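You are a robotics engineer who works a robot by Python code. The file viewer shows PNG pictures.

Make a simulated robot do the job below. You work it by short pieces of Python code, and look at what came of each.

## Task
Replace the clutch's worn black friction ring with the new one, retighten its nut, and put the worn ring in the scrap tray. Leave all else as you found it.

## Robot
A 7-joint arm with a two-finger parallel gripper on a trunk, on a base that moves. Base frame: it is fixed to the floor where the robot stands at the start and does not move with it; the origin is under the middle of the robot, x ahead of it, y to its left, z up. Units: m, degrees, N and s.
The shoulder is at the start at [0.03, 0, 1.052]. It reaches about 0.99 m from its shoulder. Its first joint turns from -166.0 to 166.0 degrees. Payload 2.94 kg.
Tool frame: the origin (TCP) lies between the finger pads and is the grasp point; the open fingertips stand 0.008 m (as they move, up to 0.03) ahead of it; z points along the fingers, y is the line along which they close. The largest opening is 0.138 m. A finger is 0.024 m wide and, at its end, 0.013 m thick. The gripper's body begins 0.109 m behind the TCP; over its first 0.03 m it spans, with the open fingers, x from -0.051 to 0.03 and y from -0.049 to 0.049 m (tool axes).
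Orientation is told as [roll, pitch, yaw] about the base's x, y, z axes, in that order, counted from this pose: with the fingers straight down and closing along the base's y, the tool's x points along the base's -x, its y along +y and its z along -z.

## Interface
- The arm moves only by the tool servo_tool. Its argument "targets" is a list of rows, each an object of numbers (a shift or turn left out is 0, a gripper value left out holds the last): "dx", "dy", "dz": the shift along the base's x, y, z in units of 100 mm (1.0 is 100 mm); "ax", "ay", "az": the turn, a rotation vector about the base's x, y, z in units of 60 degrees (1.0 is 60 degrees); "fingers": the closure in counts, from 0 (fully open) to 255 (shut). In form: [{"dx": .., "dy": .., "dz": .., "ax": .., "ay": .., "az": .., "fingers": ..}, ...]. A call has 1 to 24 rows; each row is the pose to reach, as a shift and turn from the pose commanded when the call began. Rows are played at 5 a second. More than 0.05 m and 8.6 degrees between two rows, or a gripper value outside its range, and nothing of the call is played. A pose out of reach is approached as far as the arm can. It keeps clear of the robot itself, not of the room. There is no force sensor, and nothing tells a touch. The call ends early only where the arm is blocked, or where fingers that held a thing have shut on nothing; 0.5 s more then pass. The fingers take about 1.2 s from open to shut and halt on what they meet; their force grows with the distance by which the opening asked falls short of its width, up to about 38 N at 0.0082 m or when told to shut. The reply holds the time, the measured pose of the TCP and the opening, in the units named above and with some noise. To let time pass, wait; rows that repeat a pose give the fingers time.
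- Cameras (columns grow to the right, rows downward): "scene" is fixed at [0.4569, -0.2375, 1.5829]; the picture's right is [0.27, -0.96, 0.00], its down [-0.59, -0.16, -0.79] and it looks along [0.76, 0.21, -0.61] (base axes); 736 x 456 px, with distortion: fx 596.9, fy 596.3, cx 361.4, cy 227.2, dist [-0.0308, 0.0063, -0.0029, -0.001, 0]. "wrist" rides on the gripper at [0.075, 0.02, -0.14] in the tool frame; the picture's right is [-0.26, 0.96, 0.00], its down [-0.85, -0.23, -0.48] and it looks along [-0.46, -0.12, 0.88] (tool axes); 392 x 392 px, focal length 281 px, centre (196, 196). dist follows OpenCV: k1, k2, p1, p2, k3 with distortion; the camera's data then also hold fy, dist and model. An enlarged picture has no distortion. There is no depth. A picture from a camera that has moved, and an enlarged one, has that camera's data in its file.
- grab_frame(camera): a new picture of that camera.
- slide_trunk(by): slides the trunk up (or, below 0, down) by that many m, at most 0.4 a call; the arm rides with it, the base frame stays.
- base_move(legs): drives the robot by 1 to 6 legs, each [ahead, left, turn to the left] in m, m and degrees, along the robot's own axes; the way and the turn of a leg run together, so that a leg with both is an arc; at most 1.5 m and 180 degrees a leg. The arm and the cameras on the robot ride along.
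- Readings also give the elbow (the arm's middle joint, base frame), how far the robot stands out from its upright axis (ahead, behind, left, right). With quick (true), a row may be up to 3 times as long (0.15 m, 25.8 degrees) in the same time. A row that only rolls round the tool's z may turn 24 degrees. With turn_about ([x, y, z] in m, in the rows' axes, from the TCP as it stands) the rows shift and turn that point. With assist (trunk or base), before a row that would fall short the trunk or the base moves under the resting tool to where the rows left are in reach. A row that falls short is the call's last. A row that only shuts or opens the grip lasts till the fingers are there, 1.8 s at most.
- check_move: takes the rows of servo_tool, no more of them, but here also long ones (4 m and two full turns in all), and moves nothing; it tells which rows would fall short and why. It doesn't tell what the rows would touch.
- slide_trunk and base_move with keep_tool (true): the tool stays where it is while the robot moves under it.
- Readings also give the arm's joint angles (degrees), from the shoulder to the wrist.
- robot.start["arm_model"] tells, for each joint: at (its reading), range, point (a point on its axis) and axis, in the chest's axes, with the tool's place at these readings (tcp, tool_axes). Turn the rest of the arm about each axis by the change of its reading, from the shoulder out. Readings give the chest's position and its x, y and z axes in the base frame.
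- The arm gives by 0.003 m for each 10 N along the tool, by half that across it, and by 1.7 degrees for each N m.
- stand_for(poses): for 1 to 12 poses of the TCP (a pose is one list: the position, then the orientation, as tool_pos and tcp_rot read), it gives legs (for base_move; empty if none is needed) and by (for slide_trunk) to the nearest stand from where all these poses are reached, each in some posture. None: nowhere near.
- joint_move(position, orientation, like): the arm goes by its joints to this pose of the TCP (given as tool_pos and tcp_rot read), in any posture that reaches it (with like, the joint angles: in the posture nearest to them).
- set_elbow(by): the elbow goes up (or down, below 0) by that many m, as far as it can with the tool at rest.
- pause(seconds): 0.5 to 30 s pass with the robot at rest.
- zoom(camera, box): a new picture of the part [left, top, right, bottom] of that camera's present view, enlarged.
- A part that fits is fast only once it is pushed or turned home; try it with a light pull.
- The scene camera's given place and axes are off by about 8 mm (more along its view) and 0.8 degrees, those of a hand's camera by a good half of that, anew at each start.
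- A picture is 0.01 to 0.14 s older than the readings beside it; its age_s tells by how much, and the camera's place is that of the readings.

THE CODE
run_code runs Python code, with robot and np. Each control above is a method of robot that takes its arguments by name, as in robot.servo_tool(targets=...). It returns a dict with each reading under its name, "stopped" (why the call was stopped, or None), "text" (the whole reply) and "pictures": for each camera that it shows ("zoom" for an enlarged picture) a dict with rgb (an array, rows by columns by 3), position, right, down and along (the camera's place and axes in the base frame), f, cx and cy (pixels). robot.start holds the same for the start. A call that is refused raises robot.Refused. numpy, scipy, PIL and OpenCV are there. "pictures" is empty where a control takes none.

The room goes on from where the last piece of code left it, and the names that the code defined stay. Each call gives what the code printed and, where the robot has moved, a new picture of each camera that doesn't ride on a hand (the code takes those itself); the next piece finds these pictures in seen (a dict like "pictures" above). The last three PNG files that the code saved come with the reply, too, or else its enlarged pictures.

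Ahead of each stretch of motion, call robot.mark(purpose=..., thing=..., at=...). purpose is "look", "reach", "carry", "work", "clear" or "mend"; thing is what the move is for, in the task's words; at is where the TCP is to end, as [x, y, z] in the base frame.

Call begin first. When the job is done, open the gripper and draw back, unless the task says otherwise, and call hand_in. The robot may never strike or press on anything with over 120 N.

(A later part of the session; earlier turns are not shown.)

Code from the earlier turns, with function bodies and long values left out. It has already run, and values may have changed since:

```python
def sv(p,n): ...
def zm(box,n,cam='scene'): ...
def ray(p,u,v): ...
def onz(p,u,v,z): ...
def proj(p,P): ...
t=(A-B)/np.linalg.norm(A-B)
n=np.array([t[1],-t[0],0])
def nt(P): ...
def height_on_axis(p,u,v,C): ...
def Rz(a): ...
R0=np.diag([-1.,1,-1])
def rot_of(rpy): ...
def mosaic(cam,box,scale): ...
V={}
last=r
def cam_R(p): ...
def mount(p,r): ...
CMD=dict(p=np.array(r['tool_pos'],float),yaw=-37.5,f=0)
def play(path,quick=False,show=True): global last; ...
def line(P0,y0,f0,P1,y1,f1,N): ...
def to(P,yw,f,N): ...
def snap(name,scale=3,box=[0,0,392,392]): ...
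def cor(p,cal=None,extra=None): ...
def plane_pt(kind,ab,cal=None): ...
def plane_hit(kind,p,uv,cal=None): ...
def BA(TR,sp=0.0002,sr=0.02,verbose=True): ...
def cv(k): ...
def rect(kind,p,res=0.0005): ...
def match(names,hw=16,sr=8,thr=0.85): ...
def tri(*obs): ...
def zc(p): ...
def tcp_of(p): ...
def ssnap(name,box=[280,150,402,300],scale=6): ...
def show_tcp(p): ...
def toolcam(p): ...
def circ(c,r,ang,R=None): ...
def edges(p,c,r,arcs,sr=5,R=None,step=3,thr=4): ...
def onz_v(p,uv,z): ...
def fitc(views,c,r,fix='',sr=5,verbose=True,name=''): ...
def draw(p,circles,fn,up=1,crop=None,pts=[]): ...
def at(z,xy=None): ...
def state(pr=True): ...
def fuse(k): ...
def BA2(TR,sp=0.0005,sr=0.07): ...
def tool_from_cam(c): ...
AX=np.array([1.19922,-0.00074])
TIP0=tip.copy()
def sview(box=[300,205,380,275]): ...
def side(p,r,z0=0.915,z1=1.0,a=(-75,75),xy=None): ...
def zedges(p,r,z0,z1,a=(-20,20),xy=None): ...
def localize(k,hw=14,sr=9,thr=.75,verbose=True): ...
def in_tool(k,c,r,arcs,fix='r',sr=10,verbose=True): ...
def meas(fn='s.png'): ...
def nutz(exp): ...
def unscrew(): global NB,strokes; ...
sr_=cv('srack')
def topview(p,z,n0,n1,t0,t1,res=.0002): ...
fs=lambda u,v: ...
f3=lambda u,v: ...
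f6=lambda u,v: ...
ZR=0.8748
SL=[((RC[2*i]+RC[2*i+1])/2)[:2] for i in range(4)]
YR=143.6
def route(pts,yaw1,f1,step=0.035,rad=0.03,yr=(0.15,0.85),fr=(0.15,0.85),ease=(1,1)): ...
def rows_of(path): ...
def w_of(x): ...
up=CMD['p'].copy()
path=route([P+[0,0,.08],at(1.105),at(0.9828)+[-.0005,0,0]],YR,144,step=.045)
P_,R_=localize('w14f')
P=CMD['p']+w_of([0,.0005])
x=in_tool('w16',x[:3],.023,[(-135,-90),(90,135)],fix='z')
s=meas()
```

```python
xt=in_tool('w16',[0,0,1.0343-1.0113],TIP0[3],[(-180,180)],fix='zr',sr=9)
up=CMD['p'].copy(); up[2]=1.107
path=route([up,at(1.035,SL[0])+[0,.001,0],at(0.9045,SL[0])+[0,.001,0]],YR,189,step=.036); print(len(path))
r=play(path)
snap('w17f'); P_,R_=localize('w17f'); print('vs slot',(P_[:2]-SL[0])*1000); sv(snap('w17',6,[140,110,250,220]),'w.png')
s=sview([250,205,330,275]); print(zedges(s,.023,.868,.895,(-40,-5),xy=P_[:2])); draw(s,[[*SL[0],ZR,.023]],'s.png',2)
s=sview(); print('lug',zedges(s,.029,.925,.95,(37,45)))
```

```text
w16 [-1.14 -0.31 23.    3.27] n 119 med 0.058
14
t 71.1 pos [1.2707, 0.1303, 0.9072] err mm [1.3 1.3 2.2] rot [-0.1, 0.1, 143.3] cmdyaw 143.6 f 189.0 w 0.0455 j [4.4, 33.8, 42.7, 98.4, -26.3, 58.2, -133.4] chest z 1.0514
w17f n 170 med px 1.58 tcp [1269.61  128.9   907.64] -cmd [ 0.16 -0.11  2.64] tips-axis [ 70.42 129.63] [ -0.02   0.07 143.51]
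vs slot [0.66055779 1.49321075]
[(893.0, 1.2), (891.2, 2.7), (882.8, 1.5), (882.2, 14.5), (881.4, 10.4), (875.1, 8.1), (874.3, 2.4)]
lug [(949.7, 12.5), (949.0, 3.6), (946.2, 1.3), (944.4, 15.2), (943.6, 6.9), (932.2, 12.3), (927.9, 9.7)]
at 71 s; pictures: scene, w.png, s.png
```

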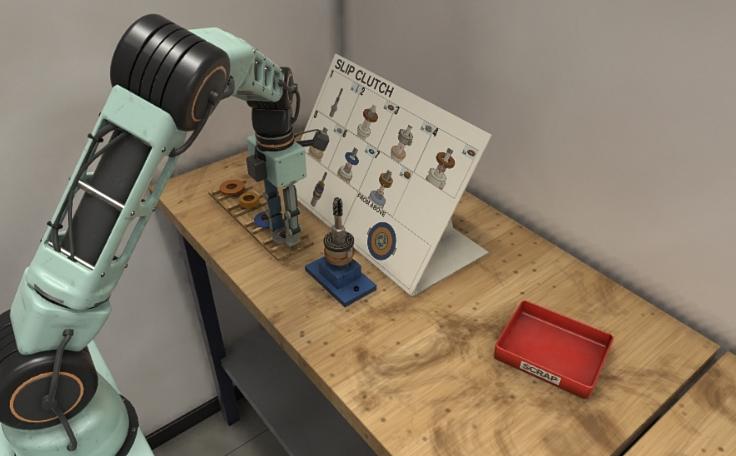

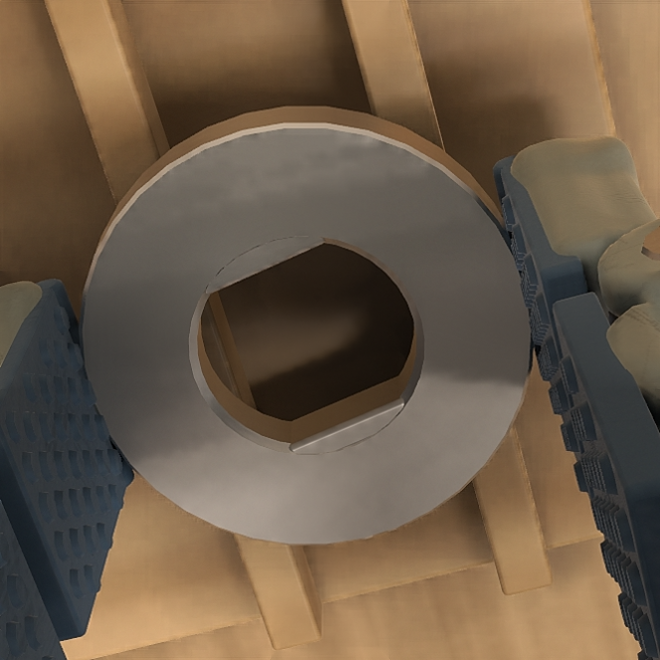

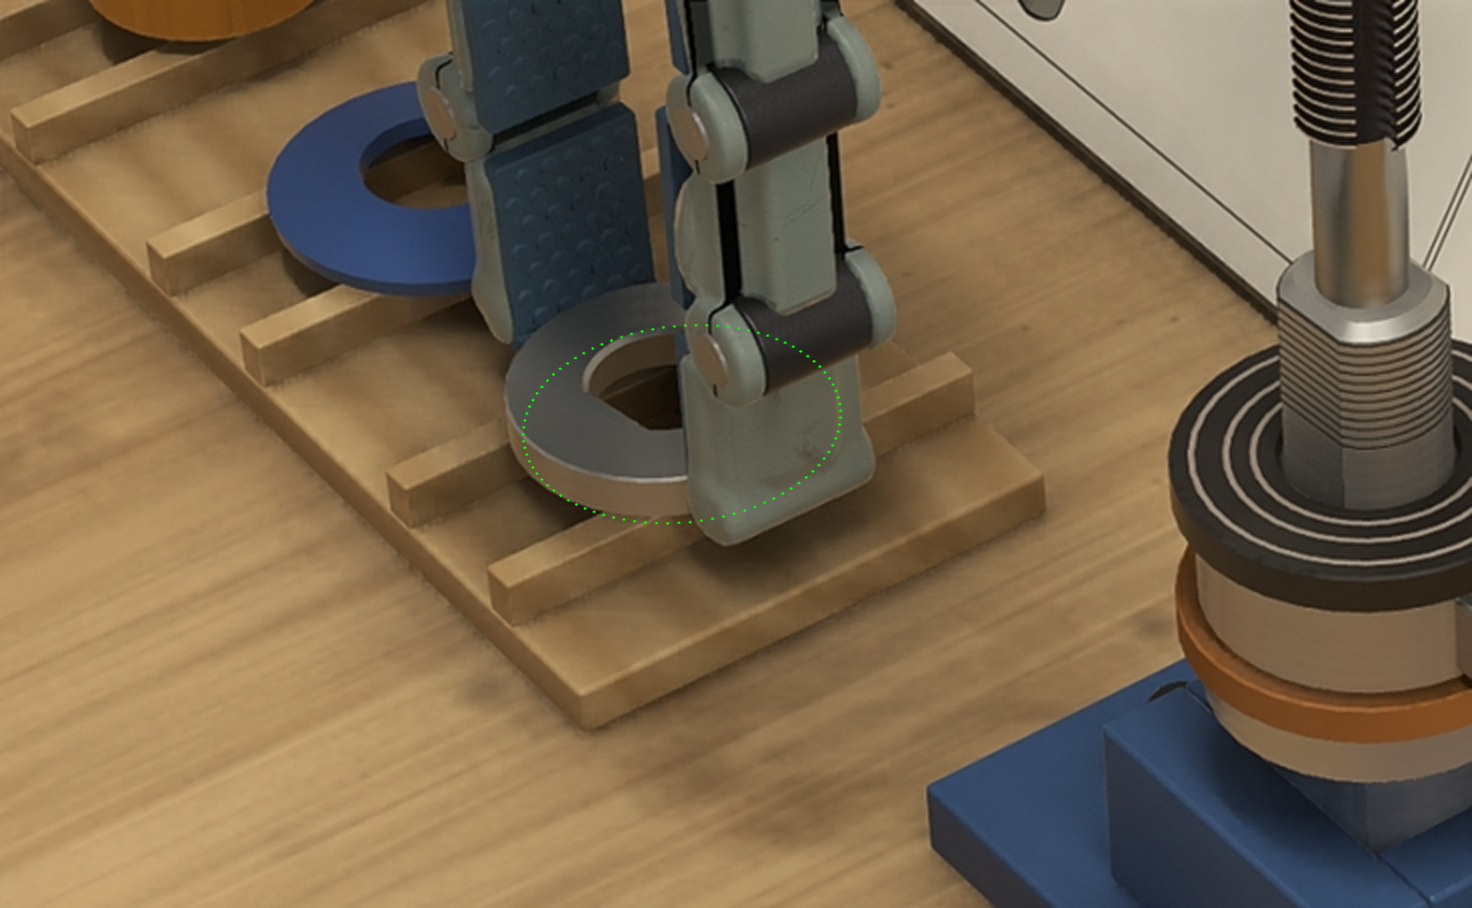

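```python
P=CMD['p']+[0,-.0008,-.001]
r=play([(P,YR,189),(P,YR,157)]); P_WASH=P.copy()
robot.mark(purpose='reach',thing="worn black friction ring",at=[1.199,-0.001,0.975])
path=route([P+[0,0,.13],at(1.107),at(0.9757)+[-.001,0,0]],YR,138,step=.045,fr=(.12,.4)); print(len(path))
r=play(path)
snap('w18f'); P_,R_=localize('w18f'); sv(snap('w18',4,[100,70,296,266]),'w.png')
x=in_tool('w18',[0,0,.952-P_[2]],.0258,[(-135,-90),(90,135)],fix='z',sr=7); xt=in_tool('w18',[x[0],x[1],1.0343-P_[2]],TIP0[3],[(-180,180)],fix='z')
s=meas()
```

```text
t 71.8 pos [1.27, 0.1278, 0.9043] err mm [ 0.6 -0.4  0.3] rot [-0.1, 0.1, 143.3] cmdyaw 143.6 f 157 w 0.0531 j [4.6, 34.0, 42.5, 98.6, -26.4, 57.8, -133.5] chest z 1.0512
13
t 74.7 pos [1.1998, 0.0012, 0.9744] err mm [ 1.1  1.3 -1.8] rot [0.2, 0.0, 143.5] cmdyaw 143.6 f 138.0 w 0.0624 j [24.0, 24.1, 43.6, 98.8, -18.4, 64.4, -155.7] chest z 1.0513
w18f n 627 med px 0.68 tcp [1199.02   -0.95  975.84] -cmd [ 0.3  -0.81 -0.36] tips-axis [-0.3  -0.25] [  0.2   -0.11 143.37]
w18 [ -0.96  -0.17 -23.84  25.68] n 32 med 0.031
w18 [-0.78  0.14 58.46  3.25] n 114 med 0.032
nut [(998.6, 1.6), (990.3, 1.5), (987.9, 4.8), (984.8, 13.1), (984.0, 7.9), (983.1, 7.2), (982.4, 7.7), (981.7, 6.8), (981.0, 7.0), (980.2, 7.4), (979.5, 8.5), (978.7, 7.6), (978.0, 8.3), (977.3, 5.4), (976.5, 5.8), (975.7, 6.7), (975.1, 6.9), (974.3, 6.0), (973.6, 6.6), (972.8, 6.1), (972.1, 5.3), (971.3, 4.7), (970.6, 4.8), (969.9, 4.5), (969.1, 4.6), (968.3, 4.5), (967.6, 4.6)]
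stack [(963.0, 1.4), (961.3, 3.6), (960.6, 7.9), (959.4, 3.9), (958.5, 5.7), (957.7, 12.0), (954.8, 18.9), (954.0, 20.6), (953.3, 1.5), (952.0, 4.4), (951.3, 2.8), (946.8, 2.4), (946.1, 22.1), (945.4, 2.7), (932.8, 13.3), (931.5, 2.0), (930.1, 10.4), (929.4, 6.3), (924.1, 10.1)]
at 75 s; pictures: scene, w.png, s.png
```

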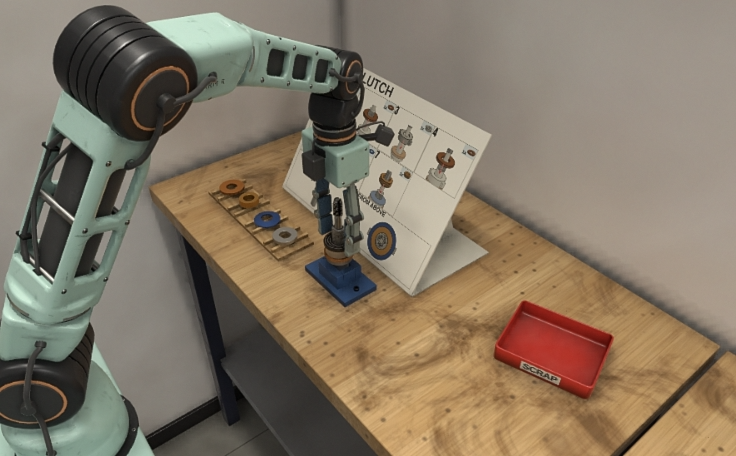

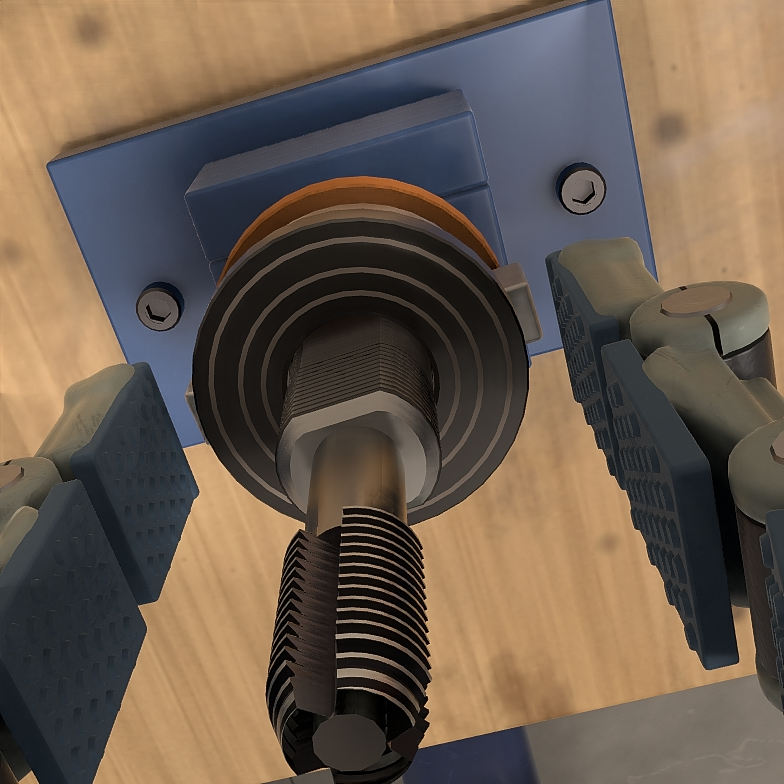

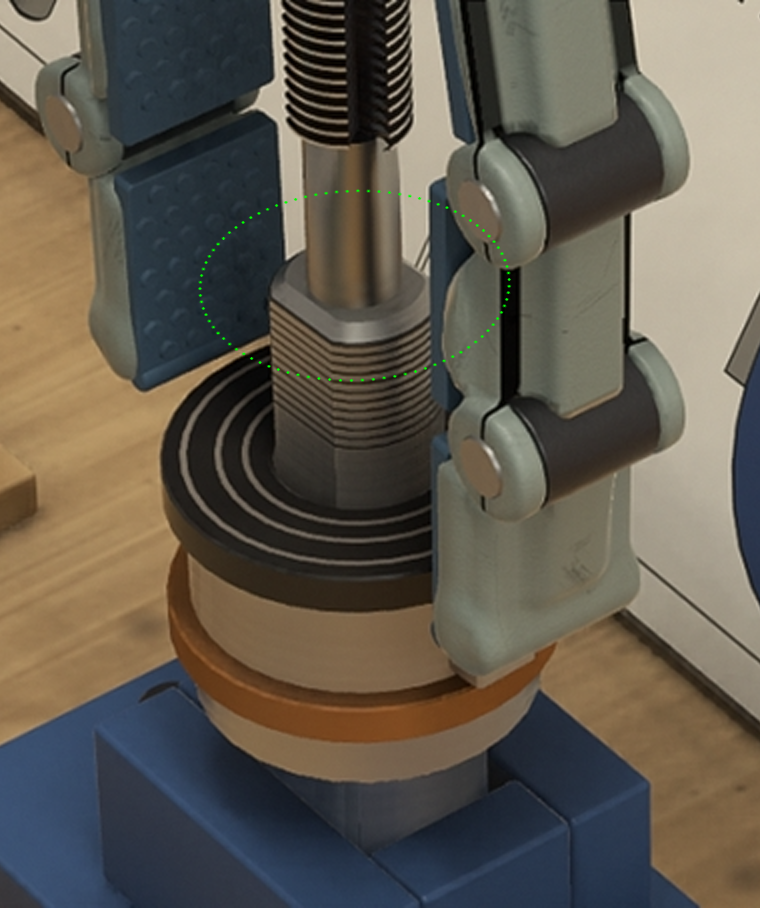

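```python
P=CMD['p']+[0,0,-.0007]
r=play([(P,YR,178)])
TC=[]
for ob in [[('s1',(1152,724)),('w1',(499,824))],[('s1',(1426,831)),('w1',(318,921)),],[('s1',(1364,990)),('w1',(178,809)),('w2',(864,946))],[('s1',(1071,860)),('w1',(364,690)),('w2',(806,776))]]:
    X,e=tri(*[(cv(k),u) for k,u in ob]); TC.append(X); print(nt(X),e)
TC=np.array(TC); TRAY=TC.mean(0); d=(TC[0]-TC[3]+TC[1]-TC[2])/2; YT=np.degrees(np.arctan2(d[1],d[0]))+180; print(TRAY,np.linalg.norm(d),np.linalg.norm(TC[0]-TC[1]),YT)
print('floor corner',tri((cv('s1'),(1150,762)),(cv('w1'),(478,803))),tri((cv('s1'),(1406,866)),(cv('w1'),(326,886))))
robot.mark(purpose='carry',thing="worn black friction ring",at=[*TRAY[:2].round(3),0.893])
r=play([(P+[0,0,z],YR,178) for z in (.004,.012,.023,.035)])
snap('w19',4,[100,70,296,266]); x=in_tool('w19',x[:3],.0257,[(-135,-90),(90,135)],fix='z'); sv(V['w19'],'w.png')
s=meas()
```

```text
t 75.4 pos [1.1994, 0.0012, 0.9745] err mm [ 0.7  1.3 -1. ] rot [0.1, 0.1, 143.5] cmdyaw 143.6 f 178 w 0.0513 j [24.2, 24.0, 43.6, 99.0, -18.3, 64.3, -155.8] chest z 1.0513
[1.1509 0.4664 0.8885] [0.95, 0.95]
[1.1991 0.3303 0.8875] [0.89, 0.89]
[1.0914 0.2917 0.8865] [1.03, 0.44, 0.79]
[1.0425 0.4285 0.8885] [0.43, 0.78, 0.87]
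[ 1.12511379 -0.3668205   0.8877446 ] 0.11459927085486245 0.14440178000874718 162.76967813127743
floor corner (array([ 1.18661333, -0.31756682,  0.87608158]), [2.46, 2.46]) (array([ 1.15467479, -0.44866487,  0.86416756]), [0.54, 0.54])
t 76.6 pos [1.1991, -0.0002, 1.0101] err mm [ 0.4 -0.1 -0.4] rot [0.2, 0.1, 143.5] cmdyaw 143.6 f 178 w 0.0513 j [24.8, 22.0, 44.6, 95.7, -16.6, 69.1, -157.2] chest z 1.0513
w19 [ -0.98   0.1  -23.84  25.61] n 29 med 0.039
nut [(996.9, 1.5), (990.6, 10.1), (988.8, 16.3), (988.1, 15.6), (987.5, 1.4), (986.0, 17.7), (985.4, 17.3), (984.7, 1.6), (983.2, 1.7), (982.5, 19.9), (981.8, 18.8), (981.1, 1.9), (980.0, 7.2), (979.3, 5.4), (973.7, 12.0), (972.7, 12.2), (972.1, 12.1), (971.3, 12.3), (970.6, 13.4), (969.9, 10.8), (969.2, 11.1), (968.3, 10.1), (967.7, 11.7)]
stack [(957.6, 2.4), (948.7, 13.0), (947.9, 12.7), (932.9, 10.8), (932.0, 2.0), (930.2, 9.2), (929.4, 8.3), (924.2, 9.7)]
at 77 s; pictures: scene, w.png, s.png
```

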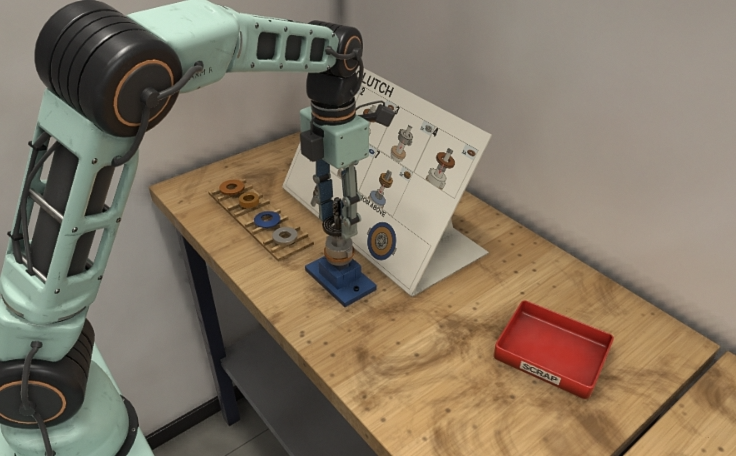

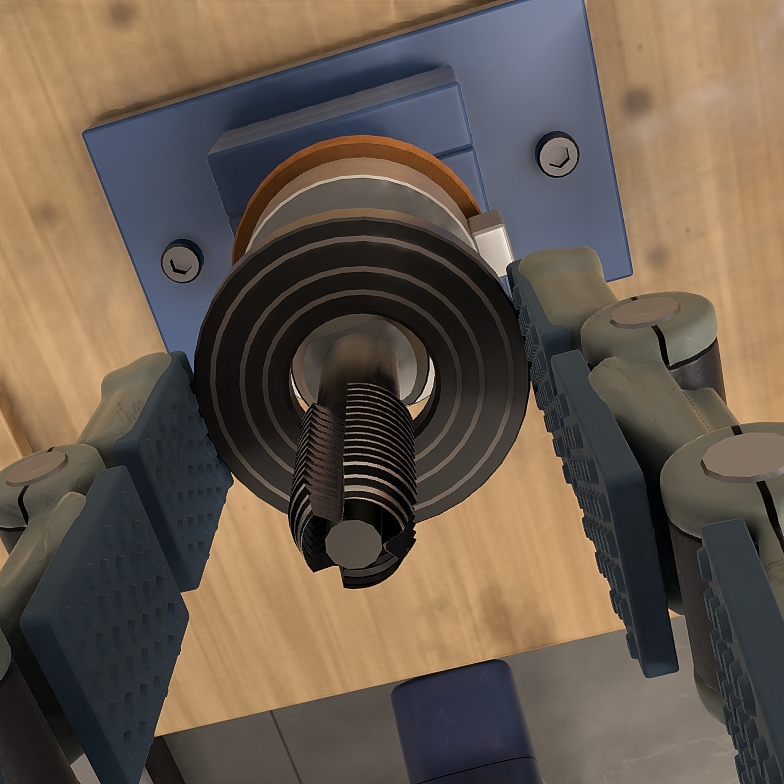

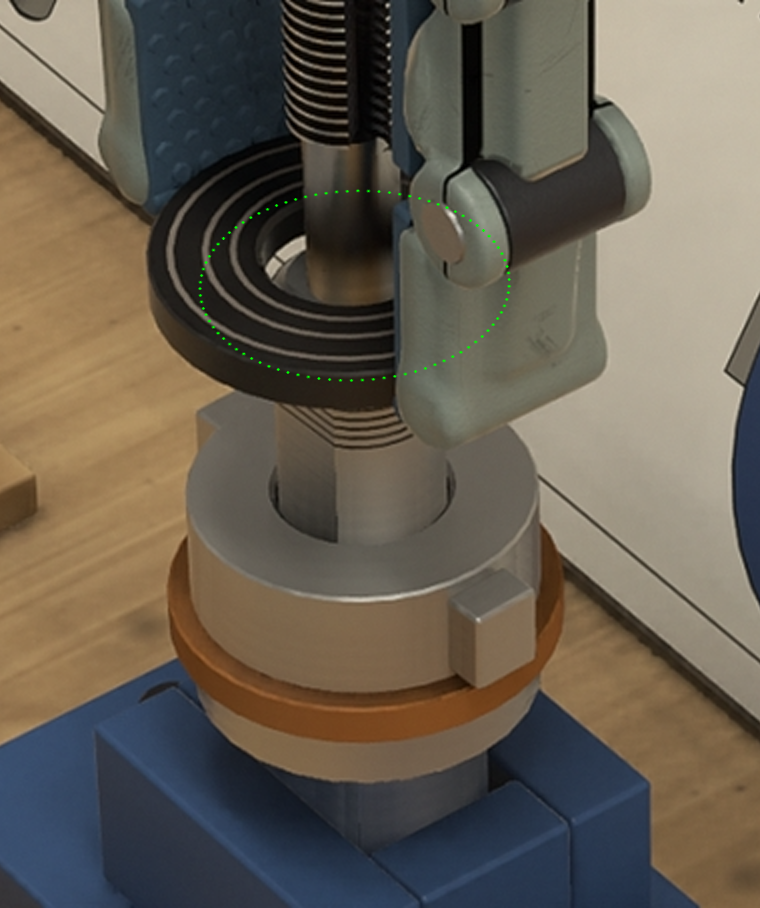

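```python
up=CMD['p'].copy(); up[2]=1.107
TP=TRAY[:2]+np.array([-.003,.008])
path=route([up,at(0.985,TP),at(0.8935,TP)],122,178,step=.045,yr=(.2,.7)); print(len(path))
ck=robot.check_move(targets=rows_of(path)); print(ck['text'])
if 'every row is in reach' in ck['text']:
    r=play(path)
    snap('w20f'); P_,R_=localize('w20f'); sv(V['w20f'],'w.png')
    s=sview([485,290,625,400]); sv(s,'s.png')
```

```text
17
every row is in reach
t 80.4 pos [1.1237, -0.3599, 0.8941] err mm [ 1.1 -1.7  0.1] rot [0.0, 0.1, 121.9] cmdyaw 122.0 f 178.0 w 0.0513 j [33.3, 61.5, 32.5, 44.1, -28.7, 79.9, -170.5] chest z 1.0514
w20f n 593 med px 0.21 tcp [1122.69 -358.96  895.03] -cmd [ 0.08 -0.74  1.03] tips-axis [ -76.52 -358.25] [  0.02   0.07 121.97]
at 80 s; pictures: scene, w.png, s.png
```

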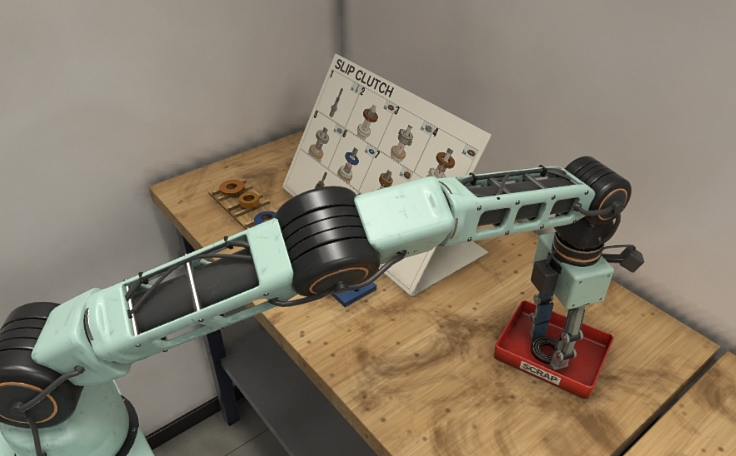

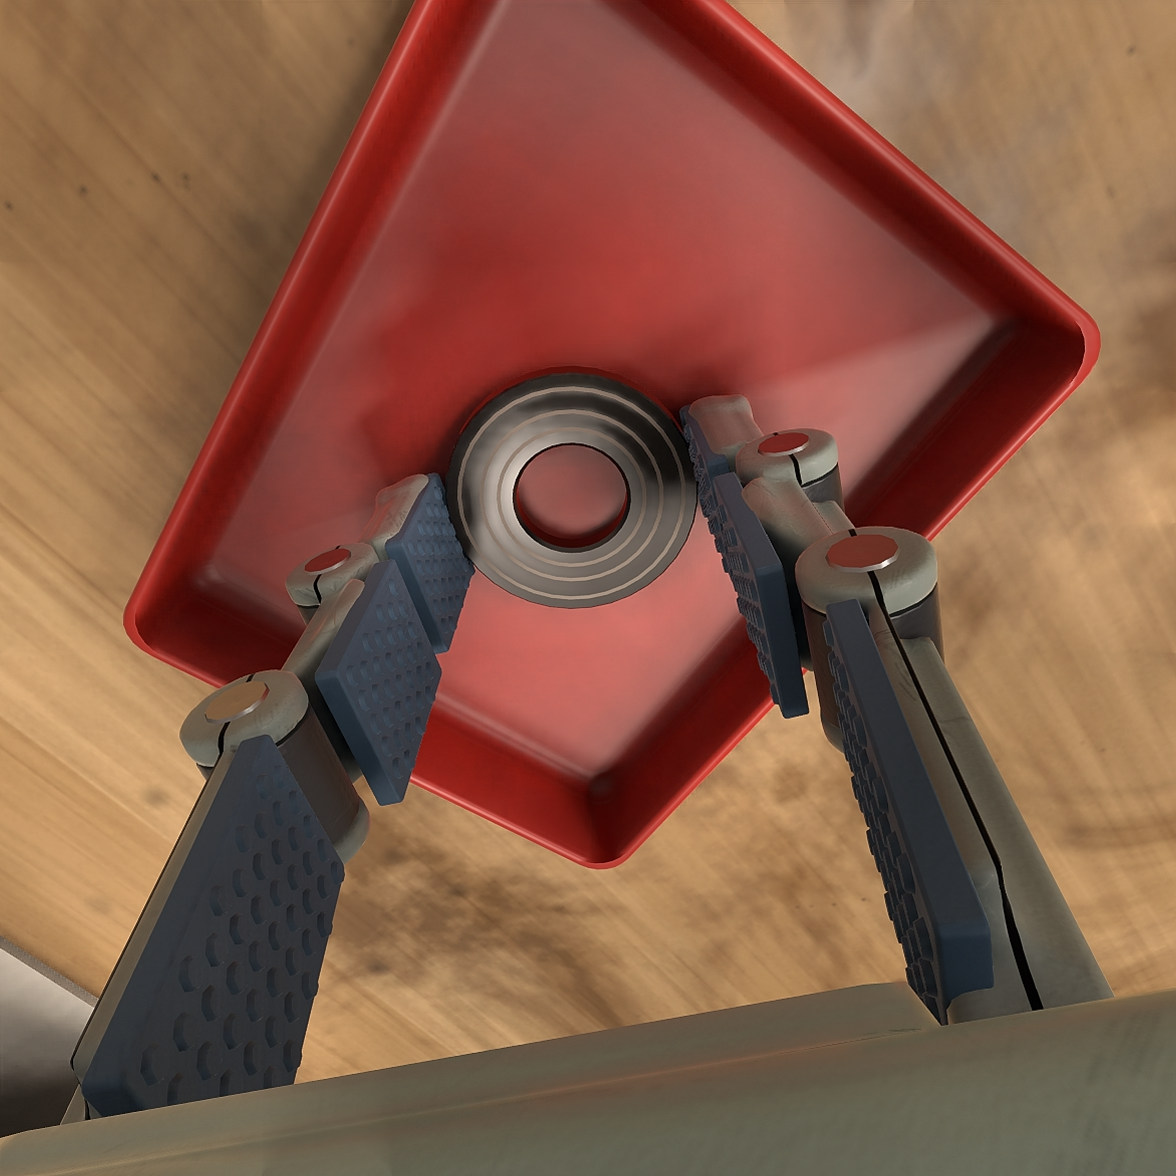

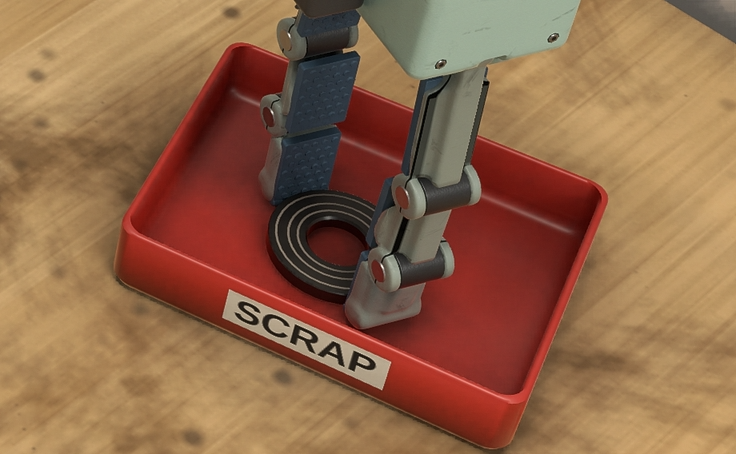

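```python
new=fitc([(sr_,[(-180,180)])],onz(sr_,*fs(381,197),ZR+.006),.026,fix='z',name='new ring')
fitc([(sr_,[(-180,180)]),(cv('w9f'),[(0,200)])],new[:3],.026,name='both',sr=6)
P=CMD['p']+[0,0,-.002]
r=play([(P,122,178),(P,122,143)])
robot.mark(purpose='reach',thing="new friction ring",at=[*new[:2].round(3),0.904])
ntz=lambda a_,b_,z:a_*n+b_*t+[0,0,z]
path=route([P+[0,0,.085],ntz(.965,.63,1.10),ntz(.945,.80,1.10),at(0.985,new[:2]),at(0.904,new[:2])+[0,.001,0]],YR,143,step=.049,rad=.04,yr=(.25,.6)); print(len(path))
ck=robot.check_move(targets=rows_of(path[:24])); print(ck['text'])
```

```text
new ring [1393.47  296.39  880.8    25.92] n 118 med 0.114
both [1393.11  296.22  881.06   25.92] n 186 med 0.056
t 81.2 pos [1.1229, -0.3599, 0.8932] err mm [ 0.3 -1.7  1.2] rot [0.0, 0.1, 121.9] cmdyaw 122 f 143 w 0.0601 j [33.5, 61.5, 32.4, 44.6, -28.6, 79.5, -170.5] chest z 1.0514
24
every row is in reach
at 81 s; pictures: scene
```

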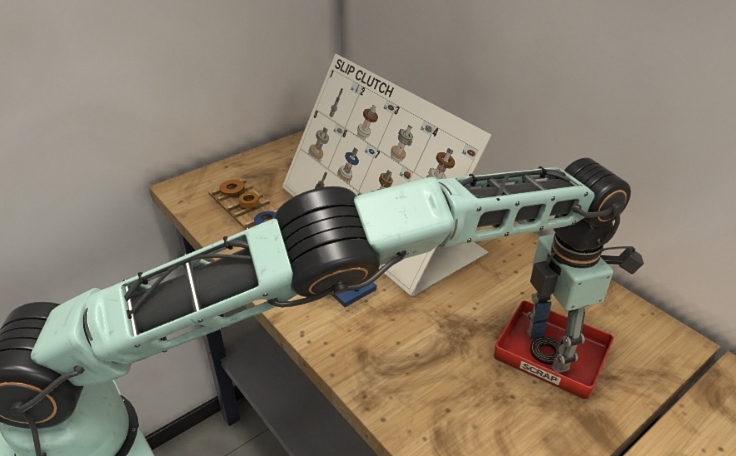

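```python
r=play(path)
sv(snap('w21',4,[100,70,296,266]),'w.png')
x=in_tool('w21',[0,0,-.025],.0257,[(-150,150)],fix='r',sr=14)
s=sview([195,155,275,225]); draw(s,[new],'s.png',2); state()
sv(sview([485,290,625,400]),'t.png')
```

```text
t 86.3 pos [1.3955, 0.2975, 0.9051] err mm [ 1.5 -0.5  0.6] rot [-0.2, 0.0, 143.6] cmdyaw 143.6 f 143.0 w 0.0601 j [-23.2, 52.8, 42.2, 65.5, -33.8, 73.4, -118.4] chest z 1.0517
w21 [  1.41   1.02 -23.11  25.7 ] n 85 med 0.036
true tcp [1395.53  295.82  904.09] -cmd [ 1.56 -2.18 -0.41] tip-axis [196.33 296.62] rpy [ -0.11  -0.04 143.56]
at 86 s; pictures: scene, w.png, s.png, t.png
```

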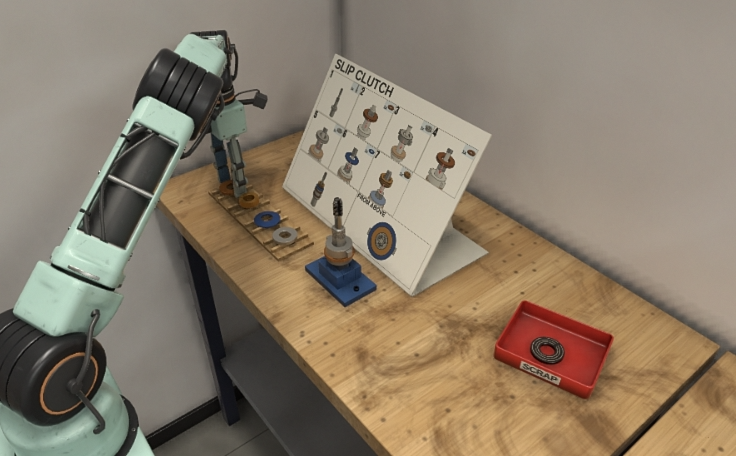

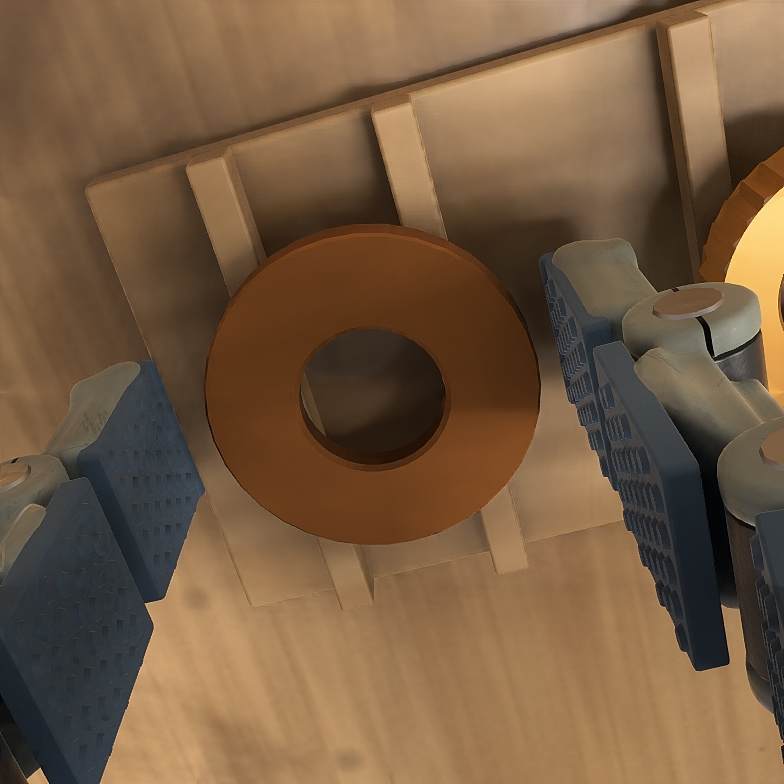

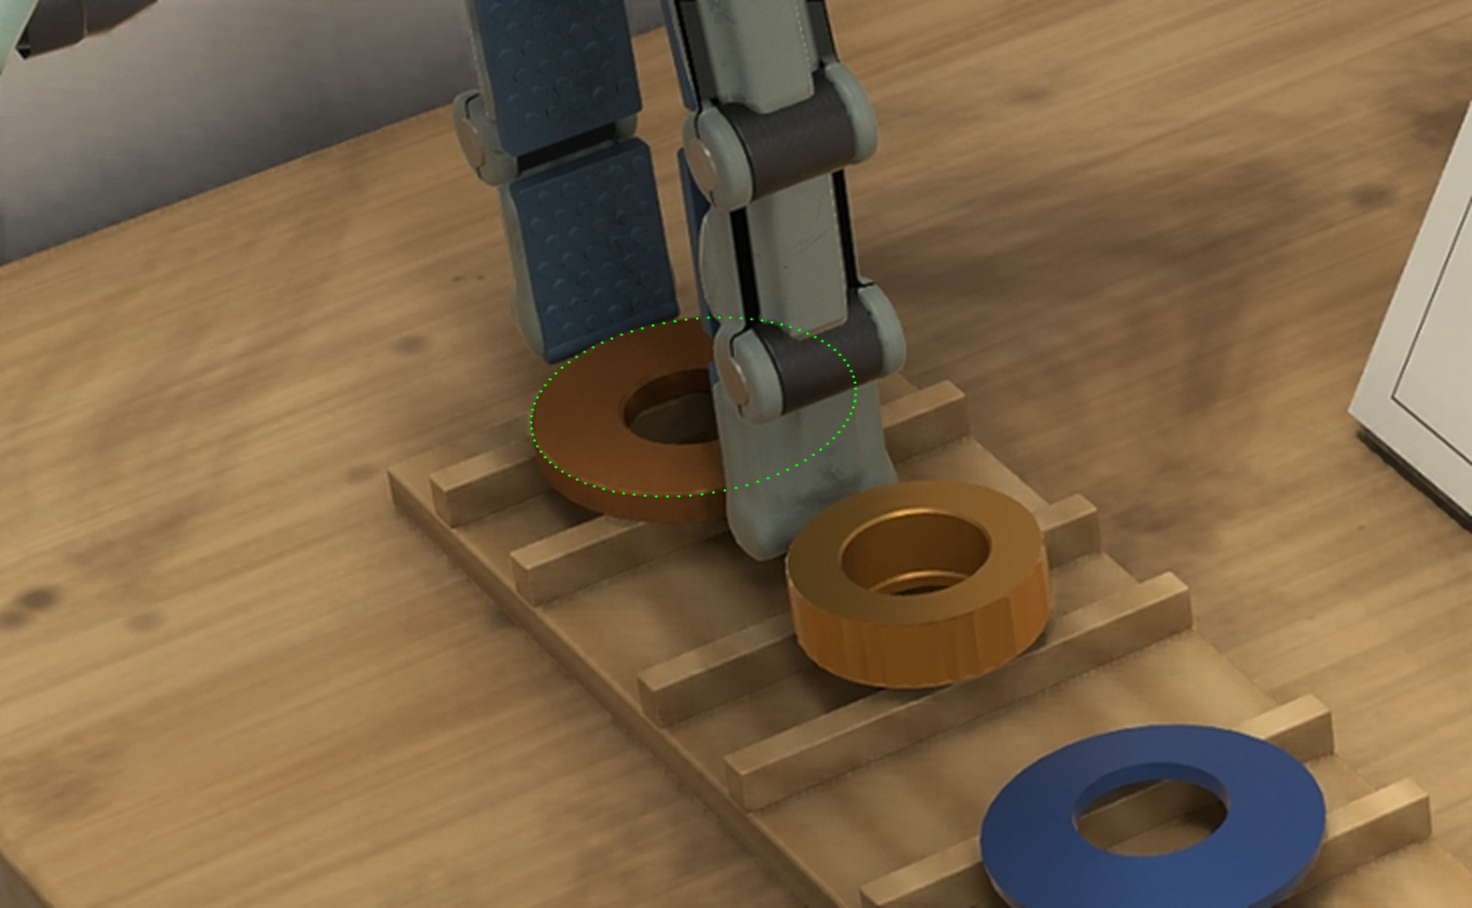

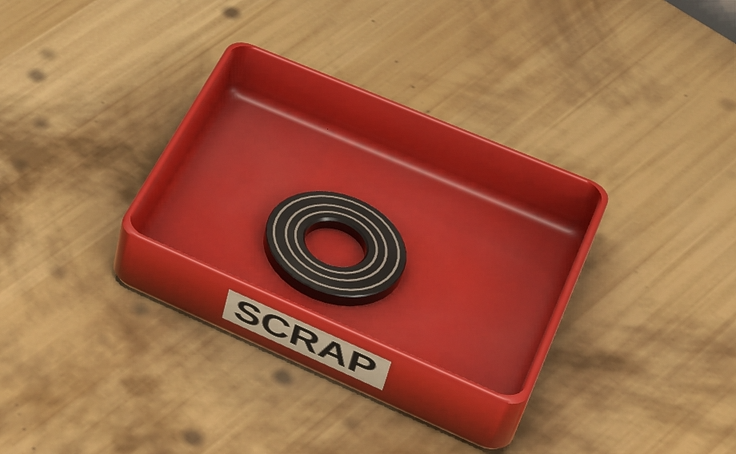

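```python
P=CMD['p']+w_of(x)*0.9
r=play([(P,YR,150),(P,YR,178)])
robot.mark(purpose='carry',thing="new friction ring",at=[1.199,-0.001,0.975])
path=route([P+[0,0,.075],at(1.105,AX+.05*t[:2]),at(1.10),at(1.070)+[-.0005,0,0]],YR,178,step=.045); print(len(path))
r=play(path)
sv(snap('w22',4,[100,70,296,266]),'w.png')
x=in_tool('w22',[0,0,-.023],.0257,[(-150,150)],fix='r',sr=10)
zt_=(last['tool_pos'][2]+state()[0][2]+CMD['p'][2])/3
xt=in_tool('w22',[0,0,1.0343-zt_],TIP0[3],[(-180,180)],fix='zr',sr=9)
s=sview([300,170,380,240]); sv(s,'s.png')
```

```text
t 87.0 pos [1.3929, 0.2973, 0.9057] err mm [ 0.5 -0.7  1.2] rot [-0.2, 0.0, 143.6] cmdyaw 143.6 f 178 w 0.0516 j [-22.9, 52.4, 42.3, 66.2, -33.7, 73.1, -118.2] chest z 1.0517
15
t 90.4 pos [1.1985, -0.0011, 1.0726] err mm [-0.7 -1.   2.1] rot [-0.2, 0.0, 143.6] cmdyaw 143.6 f 178.0 w 0.0516 j [28.7, 20.9, 50.5, 88.4, -16.2, 78.5, -157.9] chest z 1.052
w22 [ -1.45   0.72 -20.95  25.7 ] n 71 med 0.119
true tcp [1197.71   -2.66 1070.67] -cmd [-1.51 -2.52  0.17] tip-axis [-1.54 -1.87] rpy [ -0.05  -0.11 143.65]
w22 [ -0.89  -0.73 -36.96   3.27] n 118 med 0.042
at 90 s; pictures: scene, w.png, s.png
```

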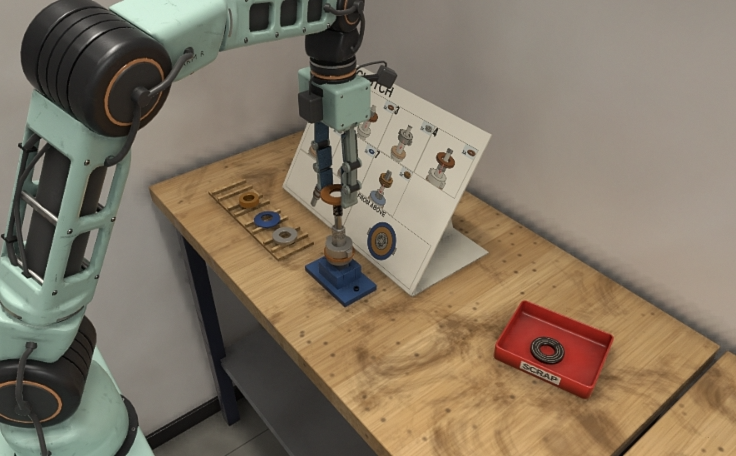

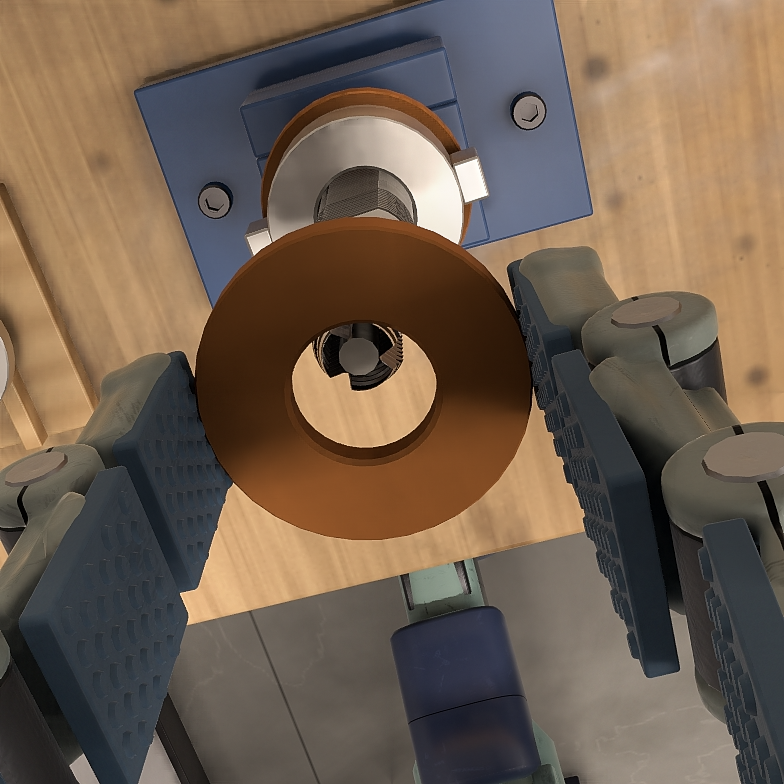

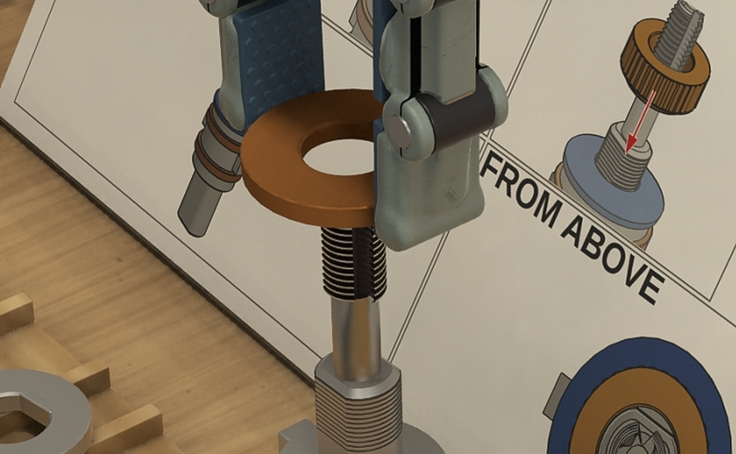

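```python
xr=in_tool('w22',[0,0,-.0233],.0257,[(85,275)],fix='z',sr=7); in_tool('w22',xr[:3],.0257,[(85,275)],fix='r',sr=4)
P=CMD['p']+w_of(xt-xr)*0.4; P[2]=1.0125
r=play(route([P],YR,178,step=.025))
def align(k,xr,zbot):
    snap(k+'f'); P_,R_=localize(k+'f'); snap(k,6,[140,100,250,230]); V[k]['extra']=V[k+'f']['extra']; fuse(k); c=cv(k)
    s=sview([300,192,380,262])
    tp=fitc([(c,[(-180,180)])],TIP0[:3],TIP0[3],fix='zr',sr=12,name='tip (wrist)')
    ts=fitc([(s,[(-180,180)])],TIP0[:3],TIP0[3],fix='zr',sr=4,name='tip (scene)')
    sh=AX+(tp[:2]-AX)*0.65
    part=P_+R_@R0@np.array([xr[0],xr[1],zbot]); d=sh-part[:2]
    print('part bottom',(part*1000).round(2),'move by',(d*1000).round(2))
    sv(V[k],'w.png'); draw(s,[[*part,xr[3]]],'s.png',2,[180,0,560,454]); return np.array([*d,0]),part
d,part=align('w23',xr,-.0293)
```

```text
w22 [  0.3    0.06 -23.3   25.73] n 64 med 0.04
w22 [  0.23   0.09 -23.11  25.7 ] n 64 med 0.047
t 91.9 pos [1.199, -0.0011, 1.0124] err mm [-0.8 -0.9 -0.1] rot [-0.2, 0.0, 143.6] cmdyaw 143.6 f 178.0 w 0.0516 j [27.9, 23.5, 49.0, 95.1, -18.5, 70.0, -155.9] chest z 1.052
w23f n 762 med px 0.59 tcp [1199.74   -1.68 1012.46] -cmd [-0.05 -1.51 -0.04] tips-axis [ 0.46 -0.86] [ -0.07  -0.21 143.57]
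tip (wrist) [1199.85   -1.35 1034.3     3.27] n 117 med 0.042
tip (scene) [1199.14   -0.84 1034.3     3.27] n 116 med 0.08
part bottom [1199.4    -1.46  983.16] move by [0.24 0.32]
at 92 s; pictures: scene, w.png, s.png
```

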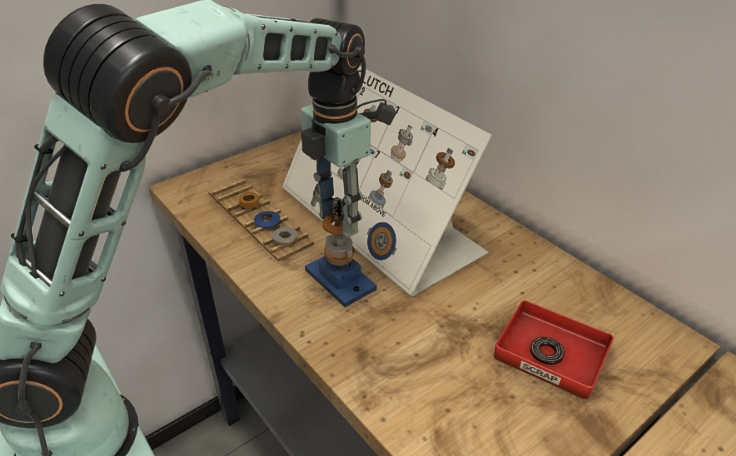

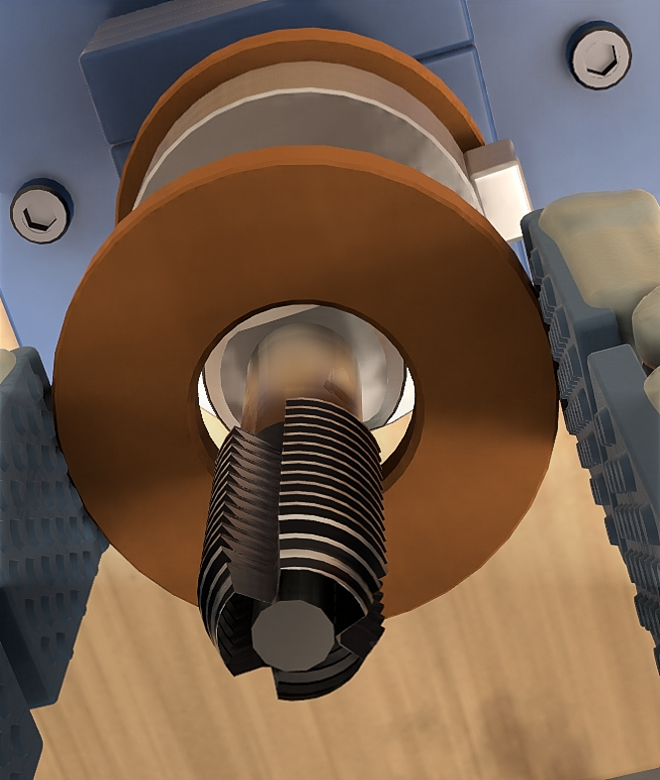

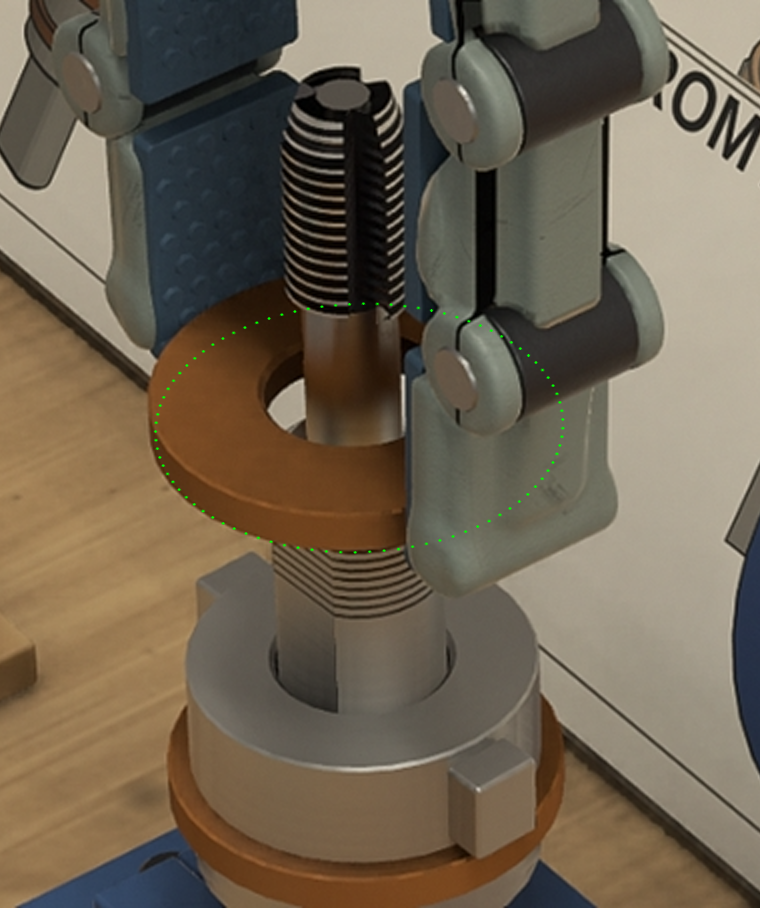

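```python
def zread(): return (last['tool_pos'][2]+state(False)[0][2])/2
P=CMD['p']+d*0.7; drop=part[2]-0.946
r=play([(P-[0,0,z],YR,178) for z in (.003,.0065,.012)])
lag=zread()-CMD['p'][2]; print('lag',lag)
if lag<0.002:
    r=play([(P-[0,0,z],YR,178) for z in (.021,.030,drop-.002,drop+.0012)])
sv(snap('w24',4,[100,70,296,266]),'w.png'); in_tool('w24',xr[:3],.0257,[(85,150),(210,275)],fix='r',sr=6)
s=meas()
```

```text
t 92.9 pos [1.2007, 0.0007, 1.0012] err mm [0.7 0.6 0.7] rot [-0.2, 0.0, 143.6] cmdyaw 143.6 f 178 w 0.0516 j [27.5, 24.3, 48.6, 96.2, -19.2, 68.4, -155.3] chest z 1.052
lag 0.0002778714561755269
t 93.9 pos [1.2005, -0.0001, 0.9748] err mm [ 0.5 -0.2  0.7] rot [-0.2, 0.0, 143.6] cmdyaw 143.6 f 178 w 0.0516 j [26.9, 25.8, 47.6, 98.8, -20.6, 64.7, -154.1] chest z 1.0521
w24 [  0.17   0.06 -23.02  25.7 ] n 43 med 0.04
nut [(990.4, 1.5), (989.0, 1.6), (987.9, 4.3), (987.3, 1.1), (984.8, 13.3), (983.9, 7.6), (983.1, 7.2), (982.4, 7.7), (981.6, 7.1), (980.9, 7.4), (980.2, 7.9), (979.5, 8.5), (978.7, 7.5), (978.0, 8.2), (977.2, 6.4), (976.5, 6.3), (975.7, 6.8), (975.1, 7.1), (974.3, 6.3), (973.6, 7.1), (972.8, 6.8), (972.1, 6.3), (971.3, 5.7), (970.6, 6.5), (969.9, 5.8), (969.1, 6.0), (968.3, 6.2), (967.7, 6.3)]
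stack [(964.0, 1.0), (952.3, 5.2), (951.6, 4.3), (946.3, 8.8), (932.9, 13.3), (931.6, 2.3), (930.2, 10.0), (929.5, 6.3), (924.2, 10.0)]
at 94 s; pictures: scene, w.png, s.png
```

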